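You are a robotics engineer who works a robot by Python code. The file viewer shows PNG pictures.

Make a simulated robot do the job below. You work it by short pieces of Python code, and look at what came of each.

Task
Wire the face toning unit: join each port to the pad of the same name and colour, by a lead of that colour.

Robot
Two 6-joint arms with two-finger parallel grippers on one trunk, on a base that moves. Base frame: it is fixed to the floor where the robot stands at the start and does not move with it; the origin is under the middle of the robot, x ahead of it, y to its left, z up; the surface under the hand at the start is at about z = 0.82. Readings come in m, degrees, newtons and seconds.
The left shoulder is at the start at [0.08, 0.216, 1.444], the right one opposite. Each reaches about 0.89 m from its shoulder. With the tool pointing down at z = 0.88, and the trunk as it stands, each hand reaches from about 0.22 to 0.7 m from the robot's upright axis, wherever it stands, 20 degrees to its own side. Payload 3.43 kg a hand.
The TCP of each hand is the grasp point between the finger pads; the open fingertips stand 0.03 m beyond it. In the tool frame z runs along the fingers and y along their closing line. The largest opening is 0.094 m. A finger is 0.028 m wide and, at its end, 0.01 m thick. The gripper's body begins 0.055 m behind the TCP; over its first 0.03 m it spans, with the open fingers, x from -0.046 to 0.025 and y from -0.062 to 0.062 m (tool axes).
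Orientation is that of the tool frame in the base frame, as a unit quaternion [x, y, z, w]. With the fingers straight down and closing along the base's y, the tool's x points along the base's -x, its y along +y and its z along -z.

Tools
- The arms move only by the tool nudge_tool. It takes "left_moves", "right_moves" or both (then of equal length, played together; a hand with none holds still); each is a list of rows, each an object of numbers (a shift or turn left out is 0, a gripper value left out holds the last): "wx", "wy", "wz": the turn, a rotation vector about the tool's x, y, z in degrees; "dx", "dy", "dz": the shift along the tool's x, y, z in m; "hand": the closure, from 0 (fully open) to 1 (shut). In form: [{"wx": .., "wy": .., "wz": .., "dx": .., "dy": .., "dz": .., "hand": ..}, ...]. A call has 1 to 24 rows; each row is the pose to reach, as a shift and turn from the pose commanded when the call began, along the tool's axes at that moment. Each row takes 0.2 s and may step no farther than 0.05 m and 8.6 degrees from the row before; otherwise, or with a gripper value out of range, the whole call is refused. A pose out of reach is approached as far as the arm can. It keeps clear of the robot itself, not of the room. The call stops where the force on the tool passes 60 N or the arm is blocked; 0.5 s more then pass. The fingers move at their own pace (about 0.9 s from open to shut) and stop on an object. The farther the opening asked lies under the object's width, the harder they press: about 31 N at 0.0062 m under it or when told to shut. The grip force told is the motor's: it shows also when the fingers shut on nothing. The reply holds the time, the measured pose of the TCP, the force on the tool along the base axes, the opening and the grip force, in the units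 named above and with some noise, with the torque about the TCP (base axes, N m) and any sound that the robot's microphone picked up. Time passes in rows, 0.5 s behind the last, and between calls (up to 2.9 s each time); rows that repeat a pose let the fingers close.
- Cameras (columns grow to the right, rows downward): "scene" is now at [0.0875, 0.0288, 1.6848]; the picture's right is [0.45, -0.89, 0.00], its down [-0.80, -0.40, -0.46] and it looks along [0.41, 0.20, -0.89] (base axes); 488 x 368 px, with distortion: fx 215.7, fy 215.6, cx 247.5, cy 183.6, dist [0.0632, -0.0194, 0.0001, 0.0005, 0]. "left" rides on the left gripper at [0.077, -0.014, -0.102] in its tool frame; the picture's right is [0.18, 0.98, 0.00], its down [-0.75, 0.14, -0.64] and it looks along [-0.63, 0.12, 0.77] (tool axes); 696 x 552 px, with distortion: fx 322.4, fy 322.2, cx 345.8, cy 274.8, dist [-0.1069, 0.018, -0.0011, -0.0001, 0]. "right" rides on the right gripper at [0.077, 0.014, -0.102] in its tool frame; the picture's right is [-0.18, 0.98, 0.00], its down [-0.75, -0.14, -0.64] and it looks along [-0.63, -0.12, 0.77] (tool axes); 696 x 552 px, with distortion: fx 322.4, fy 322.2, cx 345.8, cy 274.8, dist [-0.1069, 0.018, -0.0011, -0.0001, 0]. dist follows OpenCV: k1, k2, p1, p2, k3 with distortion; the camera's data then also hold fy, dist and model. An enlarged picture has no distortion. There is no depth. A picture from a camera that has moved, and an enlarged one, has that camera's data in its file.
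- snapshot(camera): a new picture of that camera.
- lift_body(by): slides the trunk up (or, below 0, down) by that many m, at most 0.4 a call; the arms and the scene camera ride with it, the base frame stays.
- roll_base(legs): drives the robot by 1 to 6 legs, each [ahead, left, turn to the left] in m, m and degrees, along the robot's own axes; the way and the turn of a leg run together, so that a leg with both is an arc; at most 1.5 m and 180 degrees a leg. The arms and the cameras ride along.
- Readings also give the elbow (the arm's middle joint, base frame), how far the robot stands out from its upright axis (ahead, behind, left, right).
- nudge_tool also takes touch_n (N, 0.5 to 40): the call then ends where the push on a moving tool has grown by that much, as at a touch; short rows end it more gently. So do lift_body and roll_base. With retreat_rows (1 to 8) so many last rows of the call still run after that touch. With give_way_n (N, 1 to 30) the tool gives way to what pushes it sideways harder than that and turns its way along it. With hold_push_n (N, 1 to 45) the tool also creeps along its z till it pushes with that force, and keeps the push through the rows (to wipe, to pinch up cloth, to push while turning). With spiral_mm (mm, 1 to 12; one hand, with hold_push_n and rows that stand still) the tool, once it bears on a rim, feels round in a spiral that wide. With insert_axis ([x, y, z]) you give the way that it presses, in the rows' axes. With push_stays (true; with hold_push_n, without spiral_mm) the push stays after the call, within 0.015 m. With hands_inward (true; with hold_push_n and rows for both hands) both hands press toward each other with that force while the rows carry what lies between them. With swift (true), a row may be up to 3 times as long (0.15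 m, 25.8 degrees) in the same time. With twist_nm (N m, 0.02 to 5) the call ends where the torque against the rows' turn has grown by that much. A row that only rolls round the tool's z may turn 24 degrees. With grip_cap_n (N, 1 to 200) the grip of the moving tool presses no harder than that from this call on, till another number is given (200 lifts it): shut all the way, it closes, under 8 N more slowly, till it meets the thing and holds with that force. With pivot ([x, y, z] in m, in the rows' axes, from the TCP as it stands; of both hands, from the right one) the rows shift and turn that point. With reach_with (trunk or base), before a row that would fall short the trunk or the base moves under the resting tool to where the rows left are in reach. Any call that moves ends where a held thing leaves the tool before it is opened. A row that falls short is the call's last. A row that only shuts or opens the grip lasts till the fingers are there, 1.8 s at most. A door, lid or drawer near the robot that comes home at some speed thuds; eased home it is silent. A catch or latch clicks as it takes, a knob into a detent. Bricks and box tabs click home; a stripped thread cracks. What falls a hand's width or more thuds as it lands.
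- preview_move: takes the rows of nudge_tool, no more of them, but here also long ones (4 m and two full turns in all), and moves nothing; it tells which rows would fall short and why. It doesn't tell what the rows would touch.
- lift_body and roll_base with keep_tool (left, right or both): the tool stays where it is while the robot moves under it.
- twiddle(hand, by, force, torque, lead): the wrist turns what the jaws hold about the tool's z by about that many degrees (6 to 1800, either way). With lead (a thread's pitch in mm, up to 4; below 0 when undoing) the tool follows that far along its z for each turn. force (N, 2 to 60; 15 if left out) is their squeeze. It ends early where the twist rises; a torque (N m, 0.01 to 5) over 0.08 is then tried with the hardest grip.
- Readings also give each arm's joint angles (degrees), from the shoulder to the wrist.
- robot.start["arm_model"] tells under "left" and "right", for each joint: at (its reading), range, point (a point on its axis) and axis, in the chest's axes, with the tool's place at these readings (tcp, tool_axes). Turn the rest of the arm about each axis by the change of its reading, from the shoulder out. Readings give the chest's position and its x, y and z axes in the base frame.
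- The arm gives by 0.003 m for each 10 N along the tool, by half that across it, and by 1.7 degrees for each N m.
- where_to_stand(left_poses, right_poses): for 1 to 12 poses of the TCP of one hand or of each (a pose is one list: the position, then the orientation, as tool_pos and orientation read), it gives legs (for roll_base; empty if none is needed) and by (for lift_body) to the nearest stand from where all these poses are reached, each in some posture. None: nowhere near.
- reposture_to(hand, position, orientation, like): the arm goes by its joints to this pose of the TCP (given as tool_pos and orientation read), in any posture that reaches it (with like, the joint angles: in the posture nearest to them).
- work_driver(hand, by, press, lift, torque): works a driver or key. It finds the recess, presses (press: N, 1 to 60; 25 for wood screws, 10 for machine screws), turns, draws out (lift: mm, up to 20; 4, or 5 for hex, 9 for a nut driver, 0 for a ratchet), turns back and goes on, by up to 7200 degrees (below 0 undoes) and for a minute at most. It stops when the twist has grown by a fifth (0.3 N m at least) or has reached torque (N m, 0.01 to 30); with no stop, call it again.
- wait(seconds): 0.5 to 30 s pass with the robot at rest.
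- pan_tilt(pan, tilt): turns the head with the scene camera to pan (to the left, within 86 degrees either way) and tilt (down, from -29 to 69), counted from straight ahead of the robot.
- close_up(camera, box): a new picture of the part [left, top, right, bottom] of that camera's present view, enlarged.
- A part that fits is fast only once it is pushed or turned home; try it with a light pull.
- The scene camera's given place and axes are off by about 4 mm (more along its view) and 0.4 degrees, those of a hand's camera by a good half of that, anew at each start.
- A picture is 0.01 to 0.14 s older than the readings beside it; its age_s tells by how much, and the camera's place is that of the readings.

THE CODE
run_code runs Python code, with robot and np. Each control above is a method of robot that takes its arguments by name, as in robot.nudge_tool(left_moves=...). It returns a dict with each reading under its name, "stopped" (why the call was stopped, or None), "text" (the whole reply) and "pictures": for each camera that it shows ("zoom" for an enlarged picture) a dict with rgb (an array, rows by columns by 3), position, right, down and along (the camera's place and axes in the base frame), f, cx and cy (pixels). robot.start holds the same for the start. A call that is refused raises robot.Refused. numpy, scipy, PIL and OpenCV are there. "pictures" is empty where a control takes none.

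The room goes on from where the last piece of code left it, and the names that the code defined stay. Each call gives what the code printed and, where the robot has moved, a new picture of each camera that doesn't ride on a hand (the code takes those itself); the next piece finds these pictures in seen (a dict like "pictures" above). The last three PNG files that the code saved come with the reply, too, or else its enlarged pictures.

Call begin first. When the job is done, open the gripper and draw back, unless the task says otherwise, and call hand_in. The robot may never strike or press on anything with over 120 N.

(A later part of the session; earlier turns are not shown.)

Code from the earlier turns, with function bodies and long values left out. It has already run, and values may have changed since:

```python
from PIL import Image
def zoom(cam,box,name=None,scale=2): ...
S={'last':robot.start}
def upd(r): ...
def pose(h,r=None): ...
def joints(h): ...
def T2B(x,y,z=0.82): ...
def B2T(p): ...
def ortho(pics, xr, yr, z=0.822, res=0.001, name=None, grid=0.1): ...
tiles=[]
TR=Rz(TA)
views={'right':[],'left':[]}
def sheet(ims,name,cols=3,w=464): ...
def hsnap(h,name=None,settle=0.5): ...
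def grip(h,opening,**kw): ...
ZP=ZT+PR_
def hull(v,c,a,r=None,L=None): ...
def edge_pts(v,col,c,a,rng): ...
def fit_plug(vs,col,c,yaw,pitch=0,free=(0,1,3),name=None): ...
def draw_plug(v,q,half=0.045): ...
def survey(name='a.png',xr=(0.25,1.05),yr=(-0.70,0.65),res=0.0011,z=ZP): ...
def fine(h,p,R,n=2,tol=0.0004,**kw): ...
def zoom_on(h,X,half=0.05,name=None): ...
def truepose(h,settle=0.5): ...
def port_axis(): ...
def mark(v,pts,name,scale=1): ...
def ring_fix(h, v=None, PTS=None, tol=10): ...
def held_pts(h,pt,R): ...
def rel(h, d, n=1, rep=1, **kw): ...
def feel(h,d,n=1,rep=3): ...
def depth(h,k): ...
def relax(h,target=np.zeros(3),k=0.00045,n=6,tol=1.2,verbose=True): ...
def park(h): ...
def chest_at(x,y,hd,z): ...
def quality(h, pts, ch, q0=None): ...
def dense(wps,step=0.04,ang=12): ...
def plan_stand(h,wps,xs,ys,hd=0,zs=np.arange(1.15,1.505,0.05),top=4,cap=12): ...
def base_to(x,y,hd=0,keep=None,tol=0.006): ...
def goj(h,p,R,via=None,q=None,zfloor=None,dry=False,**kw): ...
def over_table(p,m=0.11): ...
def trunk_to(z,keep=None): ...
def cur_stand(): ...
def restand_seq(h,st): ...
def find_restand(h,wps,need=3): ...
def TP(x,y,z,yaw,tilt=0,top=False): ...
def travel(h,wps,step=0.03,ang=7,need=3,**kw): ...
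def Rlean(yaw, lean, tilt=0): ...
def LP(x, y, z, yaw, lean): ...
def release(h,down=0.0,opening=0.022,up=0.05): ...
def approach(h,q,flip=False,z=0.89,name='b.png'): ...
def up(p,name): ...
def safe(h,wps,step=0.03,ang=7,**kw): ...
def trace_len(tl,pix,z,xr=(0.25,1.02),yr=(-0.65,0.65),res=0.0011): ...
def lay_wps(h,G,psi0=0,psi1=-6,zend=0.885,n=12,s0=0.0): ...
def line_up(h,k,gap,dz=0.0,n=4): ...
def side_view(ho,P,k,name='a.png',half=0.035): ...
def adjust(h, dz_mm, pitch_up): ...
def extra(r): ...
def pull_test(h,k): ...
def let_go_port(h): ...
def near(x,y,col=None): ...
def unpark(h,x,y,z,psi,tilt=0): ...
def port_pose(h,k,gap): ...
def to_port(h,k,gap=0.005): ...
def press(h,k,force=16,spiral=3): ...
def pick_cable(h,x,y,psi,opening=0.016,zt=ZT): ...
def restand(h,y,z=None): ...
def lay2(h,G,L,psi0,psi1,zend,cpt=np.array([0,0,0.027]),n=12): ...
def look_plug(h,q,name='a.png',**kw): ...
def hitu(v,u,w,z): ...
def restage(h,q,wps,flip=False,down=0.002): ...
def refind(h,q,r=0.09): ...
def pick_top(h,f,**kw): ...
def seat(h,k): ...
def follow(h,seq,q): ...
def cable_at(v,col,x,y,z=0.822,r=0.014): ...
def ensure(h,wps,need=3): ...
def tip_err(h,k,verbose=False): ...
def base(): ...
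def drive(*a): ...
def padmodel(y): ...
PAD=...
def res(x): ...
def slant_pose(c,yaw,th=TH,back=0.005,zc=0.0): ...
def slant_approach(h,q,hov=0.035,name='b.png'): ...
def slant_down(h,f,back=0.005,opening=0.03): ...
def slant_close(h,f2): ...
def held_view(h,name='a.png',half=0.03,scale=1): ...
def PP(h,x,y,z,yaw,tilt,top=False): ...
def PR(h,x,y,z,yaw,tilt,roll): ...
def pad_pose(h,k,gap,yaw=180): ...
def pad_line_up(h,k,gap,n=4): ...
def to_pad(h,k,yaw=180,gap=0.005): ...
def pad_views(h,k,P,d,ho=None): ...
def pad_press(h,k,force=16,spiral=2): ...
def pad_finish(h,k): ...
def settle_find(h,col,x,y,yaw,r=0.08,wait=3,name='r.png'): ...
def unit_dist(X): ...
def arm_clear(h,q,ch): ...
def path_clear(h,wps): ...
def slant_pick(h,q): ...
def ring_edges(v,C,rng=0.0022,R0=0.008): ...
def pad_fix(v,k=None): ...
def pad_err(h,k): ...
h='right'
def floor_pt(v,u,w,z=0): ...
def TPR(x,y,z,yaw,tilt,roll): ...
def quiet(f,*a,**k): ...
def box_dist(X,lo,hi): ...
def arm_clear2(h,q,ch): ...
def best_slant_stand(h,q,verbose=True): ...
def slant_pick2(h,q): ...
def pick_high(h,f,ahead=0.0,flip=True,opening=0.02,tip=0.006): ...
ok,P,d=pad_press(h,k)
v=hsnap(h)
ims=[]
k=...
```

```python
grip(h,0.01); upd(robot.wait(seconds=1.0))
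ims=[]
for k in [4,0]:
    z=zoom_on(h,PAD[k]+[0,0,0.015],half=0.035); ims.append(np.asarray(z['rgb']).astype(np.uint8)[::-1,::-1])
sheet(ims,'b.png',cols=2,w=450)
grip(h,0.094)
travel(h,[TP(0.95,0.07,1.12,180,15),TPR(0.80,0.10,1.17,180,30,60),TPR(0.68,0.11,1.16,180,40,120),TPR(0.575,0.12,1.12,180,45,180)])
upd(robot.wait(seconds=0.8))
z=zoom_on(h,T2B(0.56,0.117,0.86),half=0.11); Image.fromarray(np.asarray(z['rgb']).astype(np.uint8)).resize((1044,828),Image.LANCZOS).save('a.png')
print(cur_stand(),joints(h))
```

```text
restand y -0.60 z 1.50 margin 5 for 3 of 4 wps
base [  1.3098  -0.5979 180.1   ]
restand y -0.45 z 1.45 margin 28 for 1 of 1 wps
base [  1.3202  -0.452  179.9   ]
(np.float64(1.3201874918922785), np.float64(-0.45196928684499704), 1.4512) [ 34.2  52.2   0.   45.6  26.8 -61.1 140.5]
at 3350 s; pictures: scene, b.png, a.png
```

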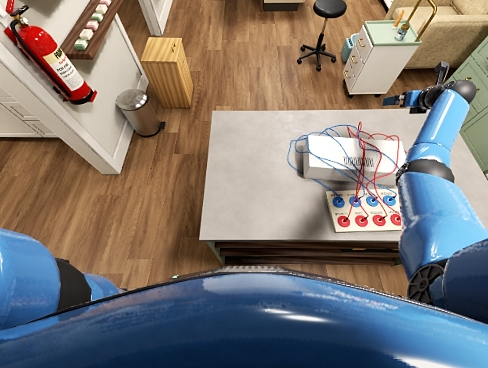

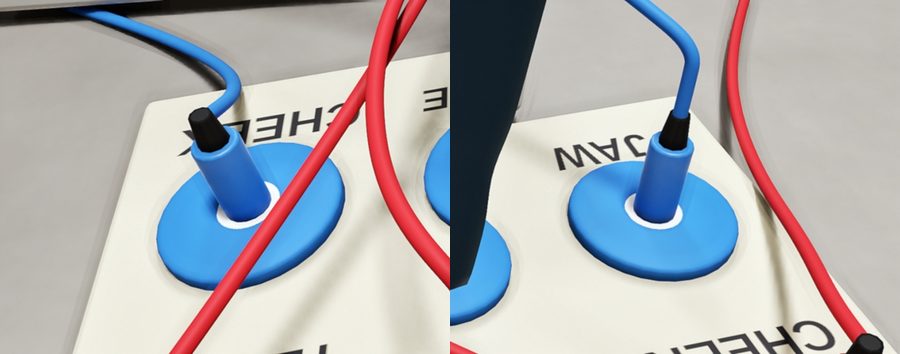

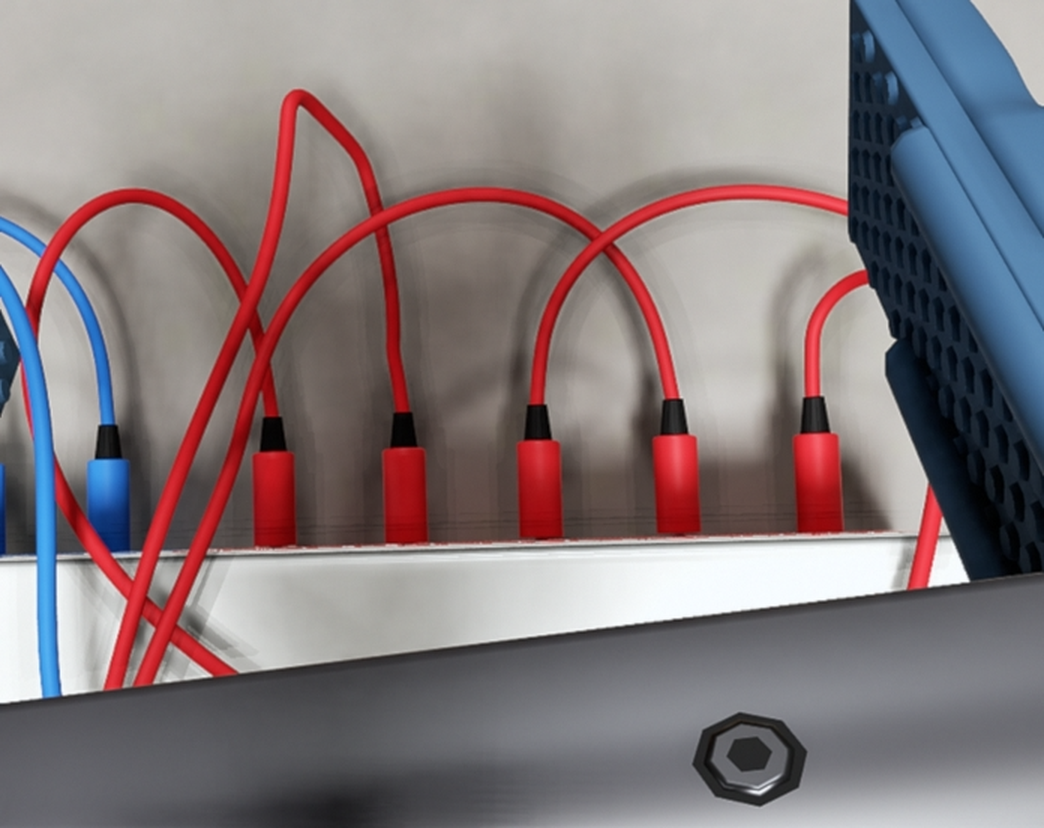

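```python
travel(h,[TPR(0.555,-0.075,1.12,180,45,180)])
upd(robot.wait(seconds=0.8))
z=zoom_on(h,T2B(0.545,-0.077,0.86),half=0.11); Image.fromarray(np.asarray(z['rgb']).astype(np.uint8)).resize((1044,828),Image.LANCZOS).save('a.png')
print(cur_stand(),joints(h))
```

```text
(np.float64(1.3201874918922785), np.float64(-0.45196928684499704), 1.4519) [ 16.7  38.4   0.   71.8  12.7 -67.1 162.9]
at 3353 s; pictures: scene, a.png
```

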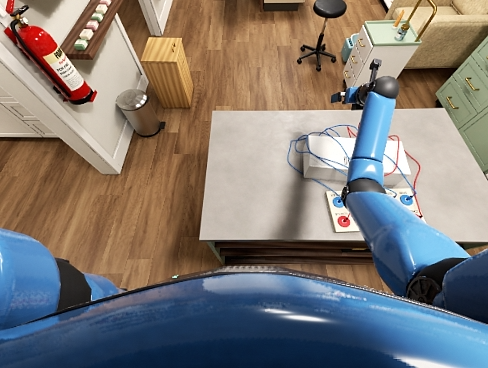

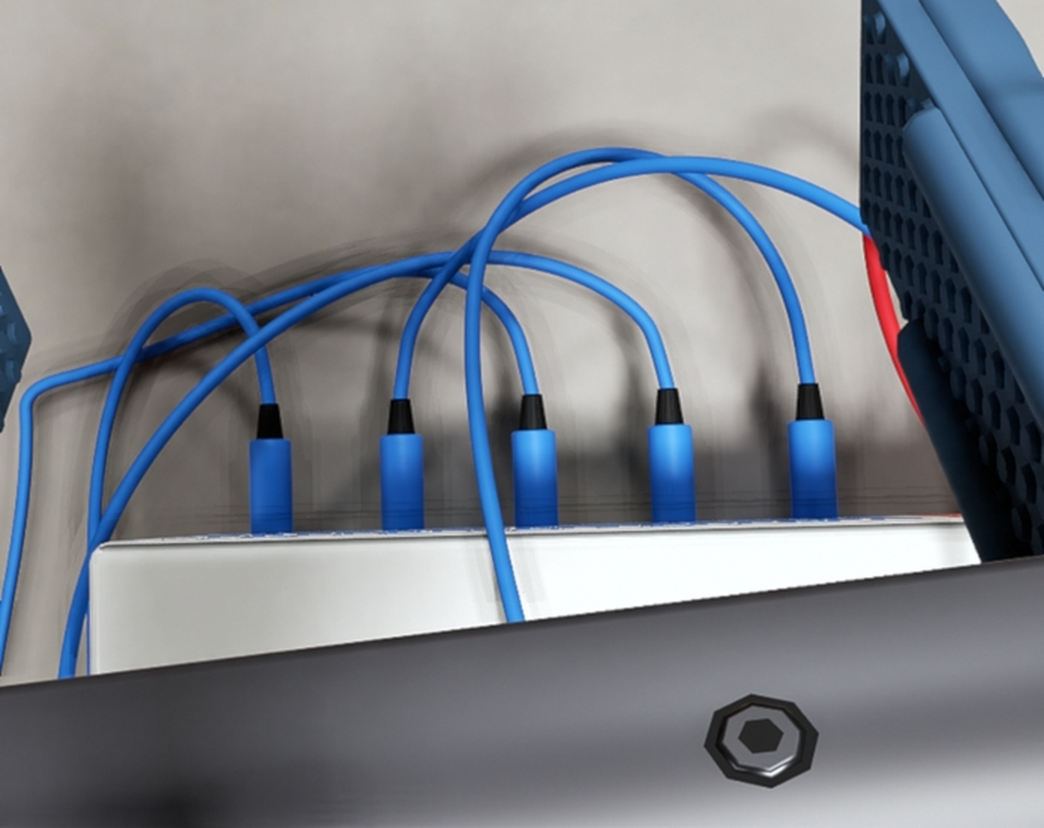

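```python
travel(h,[TPR(0.70,-0.08,1.17,180,40,120),TPR(0.82,-0.02,1.17,180,28,60),TP(0.95,0.05,1.16,180,15)])
cands=[]
def scan(n,o,dep=0):
    if isinstance(o,dict):
        if 'rgb' in o and 'position' in o: cands.append((n,o))
        elif dep<3:
            for k_,v_ in o.items(): scan(n+'.'+str(k_),v_,dep+1)
    elif isinstance(o,(list,tuple)) and dep<3 and len(o)<50:
        for i,v_ in enumerate(o): scan(n+'[%d]'%i,v_,dep+1)
for n,o in list(globals().items()):
    if not n.startswith('__') and n not in('cands',): scan(n,o)
scan('start',robot.start)
for n,o in cands:
    pT=B2T(np.array(o['position']))
    if pT[0]<0.52:
        d_=np.linalg.norm(pT-[0.585,0.02,0.87]); print(n,pT.round(2),round(o['f']),'px/mm %.1f'%(o['f']/d_/1000))
```

```text
restand y -0.60 z 1.50 margin 10 for 2 of 3 wps
base [  1.318   -0.5967 180.4   ]
restand y -0.70 z 1.50 margin 8 for 1 of 1 wps
base [  1.3105  -0.7035 180.2   ]
pl [0.22 0.55 1.11] 322 px/mm 0.5
pr [ 0.37 -0.05  1.05] 322 px/mm 1.1
z3 [0.09 0.   1.68] 901 px/mm 0.9
ps [0.1  0.   1.71] 216 px/mm 0.2
o1 [ 0.1  -0.01  1.75] 537 px/mm 0.5
o2 [ 0.1  -0.01  1.75] 539 px/mm 0.5
tiles[0] [ 0.1  -0.01  1.75] 896 px/mm 0.9
tiles[1] [ 0.1  -0.01  1.75] 903 px/mm 0.9
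tiles[2] [ 0.1  -0.01  1.75] 882 px/mm 0.9
tiles[3] [ 0.1  -0.01  1.75] 883 px/mm 0.9
tiles[4] [ 0.1  -0.01  1.75] 899 px/mm 0.9
tiles[5] [ 0.1  -0.01  1.75] 908 px/mm 0.9
s1 [0.05 0.59 1.74] 216 px/mm 0.2
pr2 [ 0.06 -0.69  0.97] 322 px/mm 0.4
views.right[0] [ 0.39 -0.07  0.99] 322 px/mm 1.3
views.right[1] [ 0.39 -0.03  0.99] 322 px/mm 1.4
views.right[2] [0.39 0.08 0.97] 322 px/mm 1.4
views.right[3] [0.42 0.1  0.99] 322 px/mm 1.4
views.right[4] [ 0.43 -0.03  1.08] 322 px/mm 1.2
views.right[5] [ 0.43 -0.2   1.  ] 322 px/mm 1.1
views.right[6] [ 0.42 -0.06  0.97] 322 px/mm 1.6
views.left[0] [0.41 0.13 0.99] 322 px/mm 1.3
views.left[1] [0.42 0.1  0.99] 322 px/mm 1.5
views.left[2] [ 0.38 -0.02  0.97] 322 px/mm 1.4
views.left[3] [ 0.41 -0.04  0.99] 322 px/mm 1.4
views.left[4] [0.44 0.07 1.08] 322 px/mm 1.2
views.left[5] [0.46 0.26 1.  ] 322 px/mm 1.1
views.left[6] [0.43 0.11 0.97] 322 px/mm 1.6
views.left[7] [0.44 0.05 1.  ] 322 px/mm 1.6
V[0] [ 0.39 -0.07  0.99] 322 px/mm 1.3
V[1] [ 0.39 -0.03  0.99] 322 px/mm 1.4
V[2] [0.39 0.08 0.97] 322 px/mm 1.4
V[3] [0.42 0.1  0.99] 322 px/mm 1.4
V[4] [ 0.43 -0.03  1.08] 322 px/mm 1.2
V[5] [ 0.43 -0.2   1.  ] 322 px/mm 1.1
V[6] [ 0.42 -0.06  0.97] 322 px/mm 1.6
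za [ 0.42 -0.06  0.97] 954 px/mm 4.6
zb [ 0.42 -0.06  0.97] 1053 px/mm 5.1
fobs[0][0] [ 0.42 -0.06  0.97] 1053 px/mm 5.1
fobs[1][0] [ 0.42 -0.06  0.97] 1053 px/mm 5.1
fobs[2][0] [ 0.42 -0.06  0.97] 1062 px/mm 5.1
fobs[3][0] [ 0.42 -0.06  0.97] 1062 px/mm 5.1
VL[0] [0.41 0.13 0.99] 322 px/mm 1.3
VL[1] [0.42 0.1  0.99] 322 px/mm 1.5
VL[2] [ 0.38 -0.02  0.97] 322 px/mm 1.4
VL[3] [ 0.41 -0.04  0.99] 322 px/mm 1.4
VL[4] [0.44 0.07 1.08] 322 px/mm 1.2
VL[5] [0.46 0.26 1.  ] 322 px/mm 1.1
VL[6] [0.43 0.11 0.97] 322 px/mm 1.6
VL[7] [0.44 0.05 1.  ] 322 px/mm 1.6
zl1 [0.44 0.05 1.  ] 1051 px/mm 5.2
zl2 [0.44 0.05 1.  ] 1054 px/mm 5.2
fobsL[0][0] [0.44 0.05 1.  ] 1051 px/mm 5.2
fobsL[1][0] [0.44 0.05 1.  ] 1051 px/mm 5.2
fobsL[2][0] [0.44 0.05 1.  ] 1054 px/mm 5.2
fobsL[3][0] [0.44 0.05 1.  ] 1054 px/mm 5.2
vr [ 0.45 -0.07  0.94] 322 px/mm 1.8
vl [0.09 1.08 1.12] 322 px/mm 0.3
zr [ 0.45 -0.07  0.94] 1646 px/mm 9.3
g1 [0.26 0.63 1.01] 322 px/mm 0.5
g2 [0.14 0.63 0.95] 322 px/mm 0.4
zs_ [0.49 0.41 0.98] 1907 px/mm 4.7
z1_ [ 0.37 -0.01  1.  ] 1844 px/mm 7.3
z2_ [ 0.11 -0.35  1.71] 1303 px/mm 1.3
m1 [0.02 0.5  1.76] 216 px/mm 0.2
mt[0] [0.02 0.5  1.76] 451 px/mm 0.4
mt[1] [0.02 0.5  1.76] 441 px/mm 0.4
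mt[2] [0.02 0.5  1.76] 439 px/mm 0.4
mt[3] [0.02 0.5  1.76] 439 px/mm 0.4
mt[4] [0.02 0.5  1.76] 451 px/mm 0.4
mt[5] [0.02 0.5  1.76] 441 px/mm 0.4
start.pictures.scene [0.09 0.   1.68] 216 px/mm 0.2
start.pictures.right [ 0.41 -0.09  1.1 ] 322 px/mm 1.0
start.pictures.left [0.46 0.36 1.1 ] 322 px/mm 0.8
at 3368 s; pictures: scene
```

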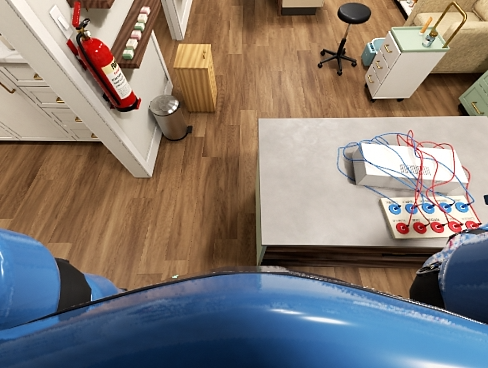

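```python
ims=[np.asarray(o['rgb']).astype(np.uint8)[::-1,::-1] for o in (views['left'][0],views['right'][6])]
sheet(ims,'b.png',cols=2,w=750)
ortho(tiles,(0.40,1.02),(-0.35,0.42),ZP,0.0011,'r.png')
upd(robot.roll_base(legs=[[-0.03,-0.35,0]]))
print(base(),B2T(pose('right')[0]),B2T(pose('left')[0]))
tl=survey('a.png',(0.40,1.02),(-0.35,0.42),0.0008)
```

```text
[  1.3403  -0.3588 180.2   ] [0.9766 0.3948 1.1587] [ 1.2769 -0.99    1.022 ]
at 3371 s; pictures: scene, b.png, r.png, a.png
```

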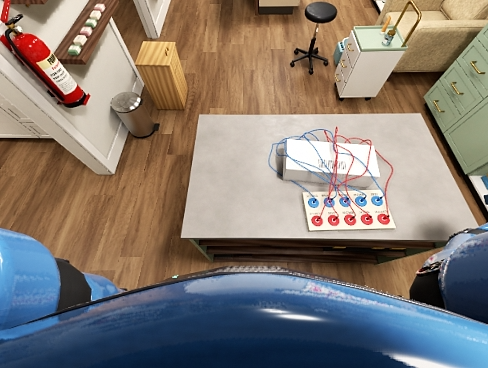

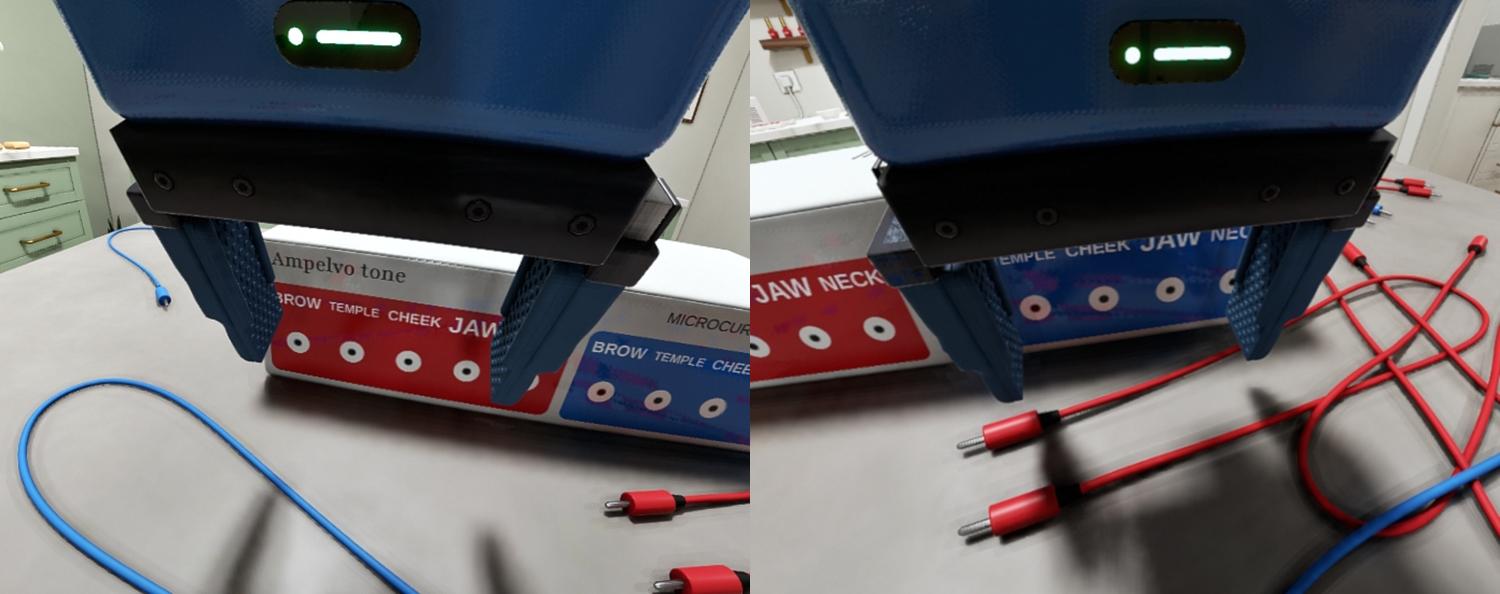

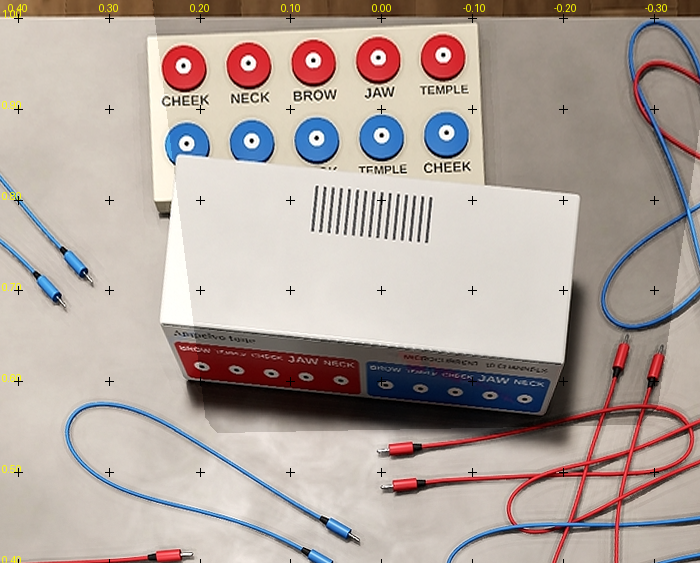

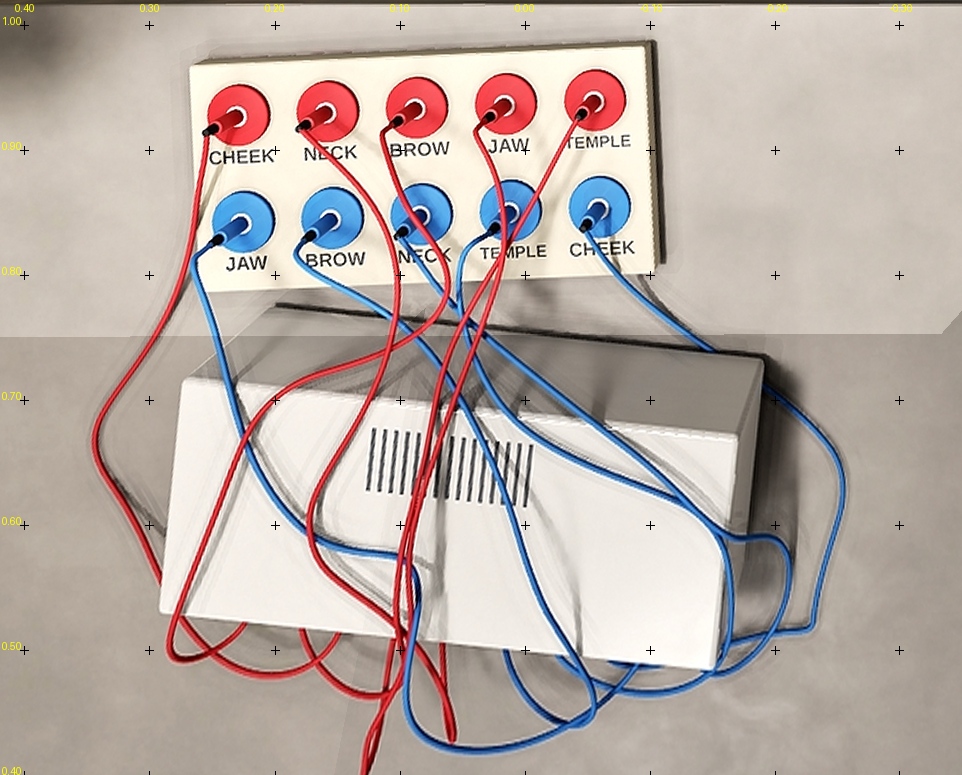

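```python
grip('left',0.094); grip('right',0.094)
r=upd(robot.wait(seconds=5)); print(r['left_opening'],r['right_opening'],extra(r))
zoom('scene',[260,115,420,235],'a.png',1.7)
```

```text
0.0936 0.0938 ['stops so far: 1']
at 3377 s; pictures: scene, a.png
```

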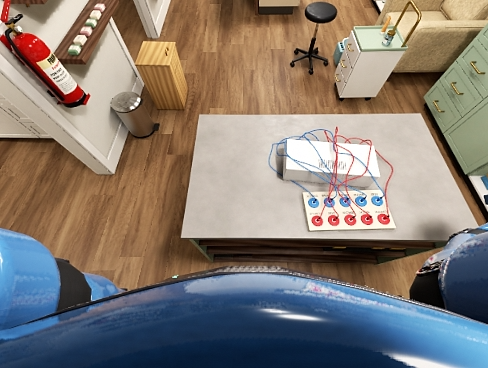

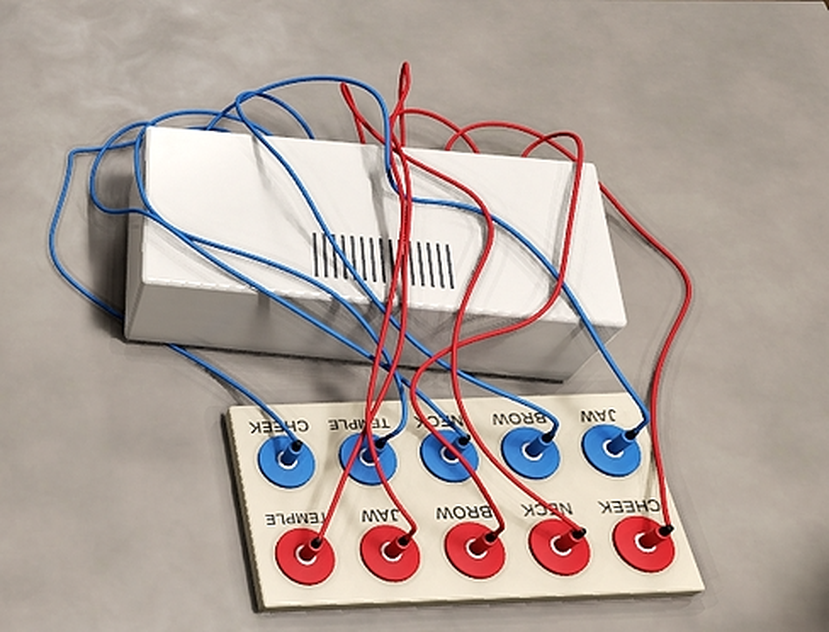

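Request:
hand_in()

```text
Handed in.
```

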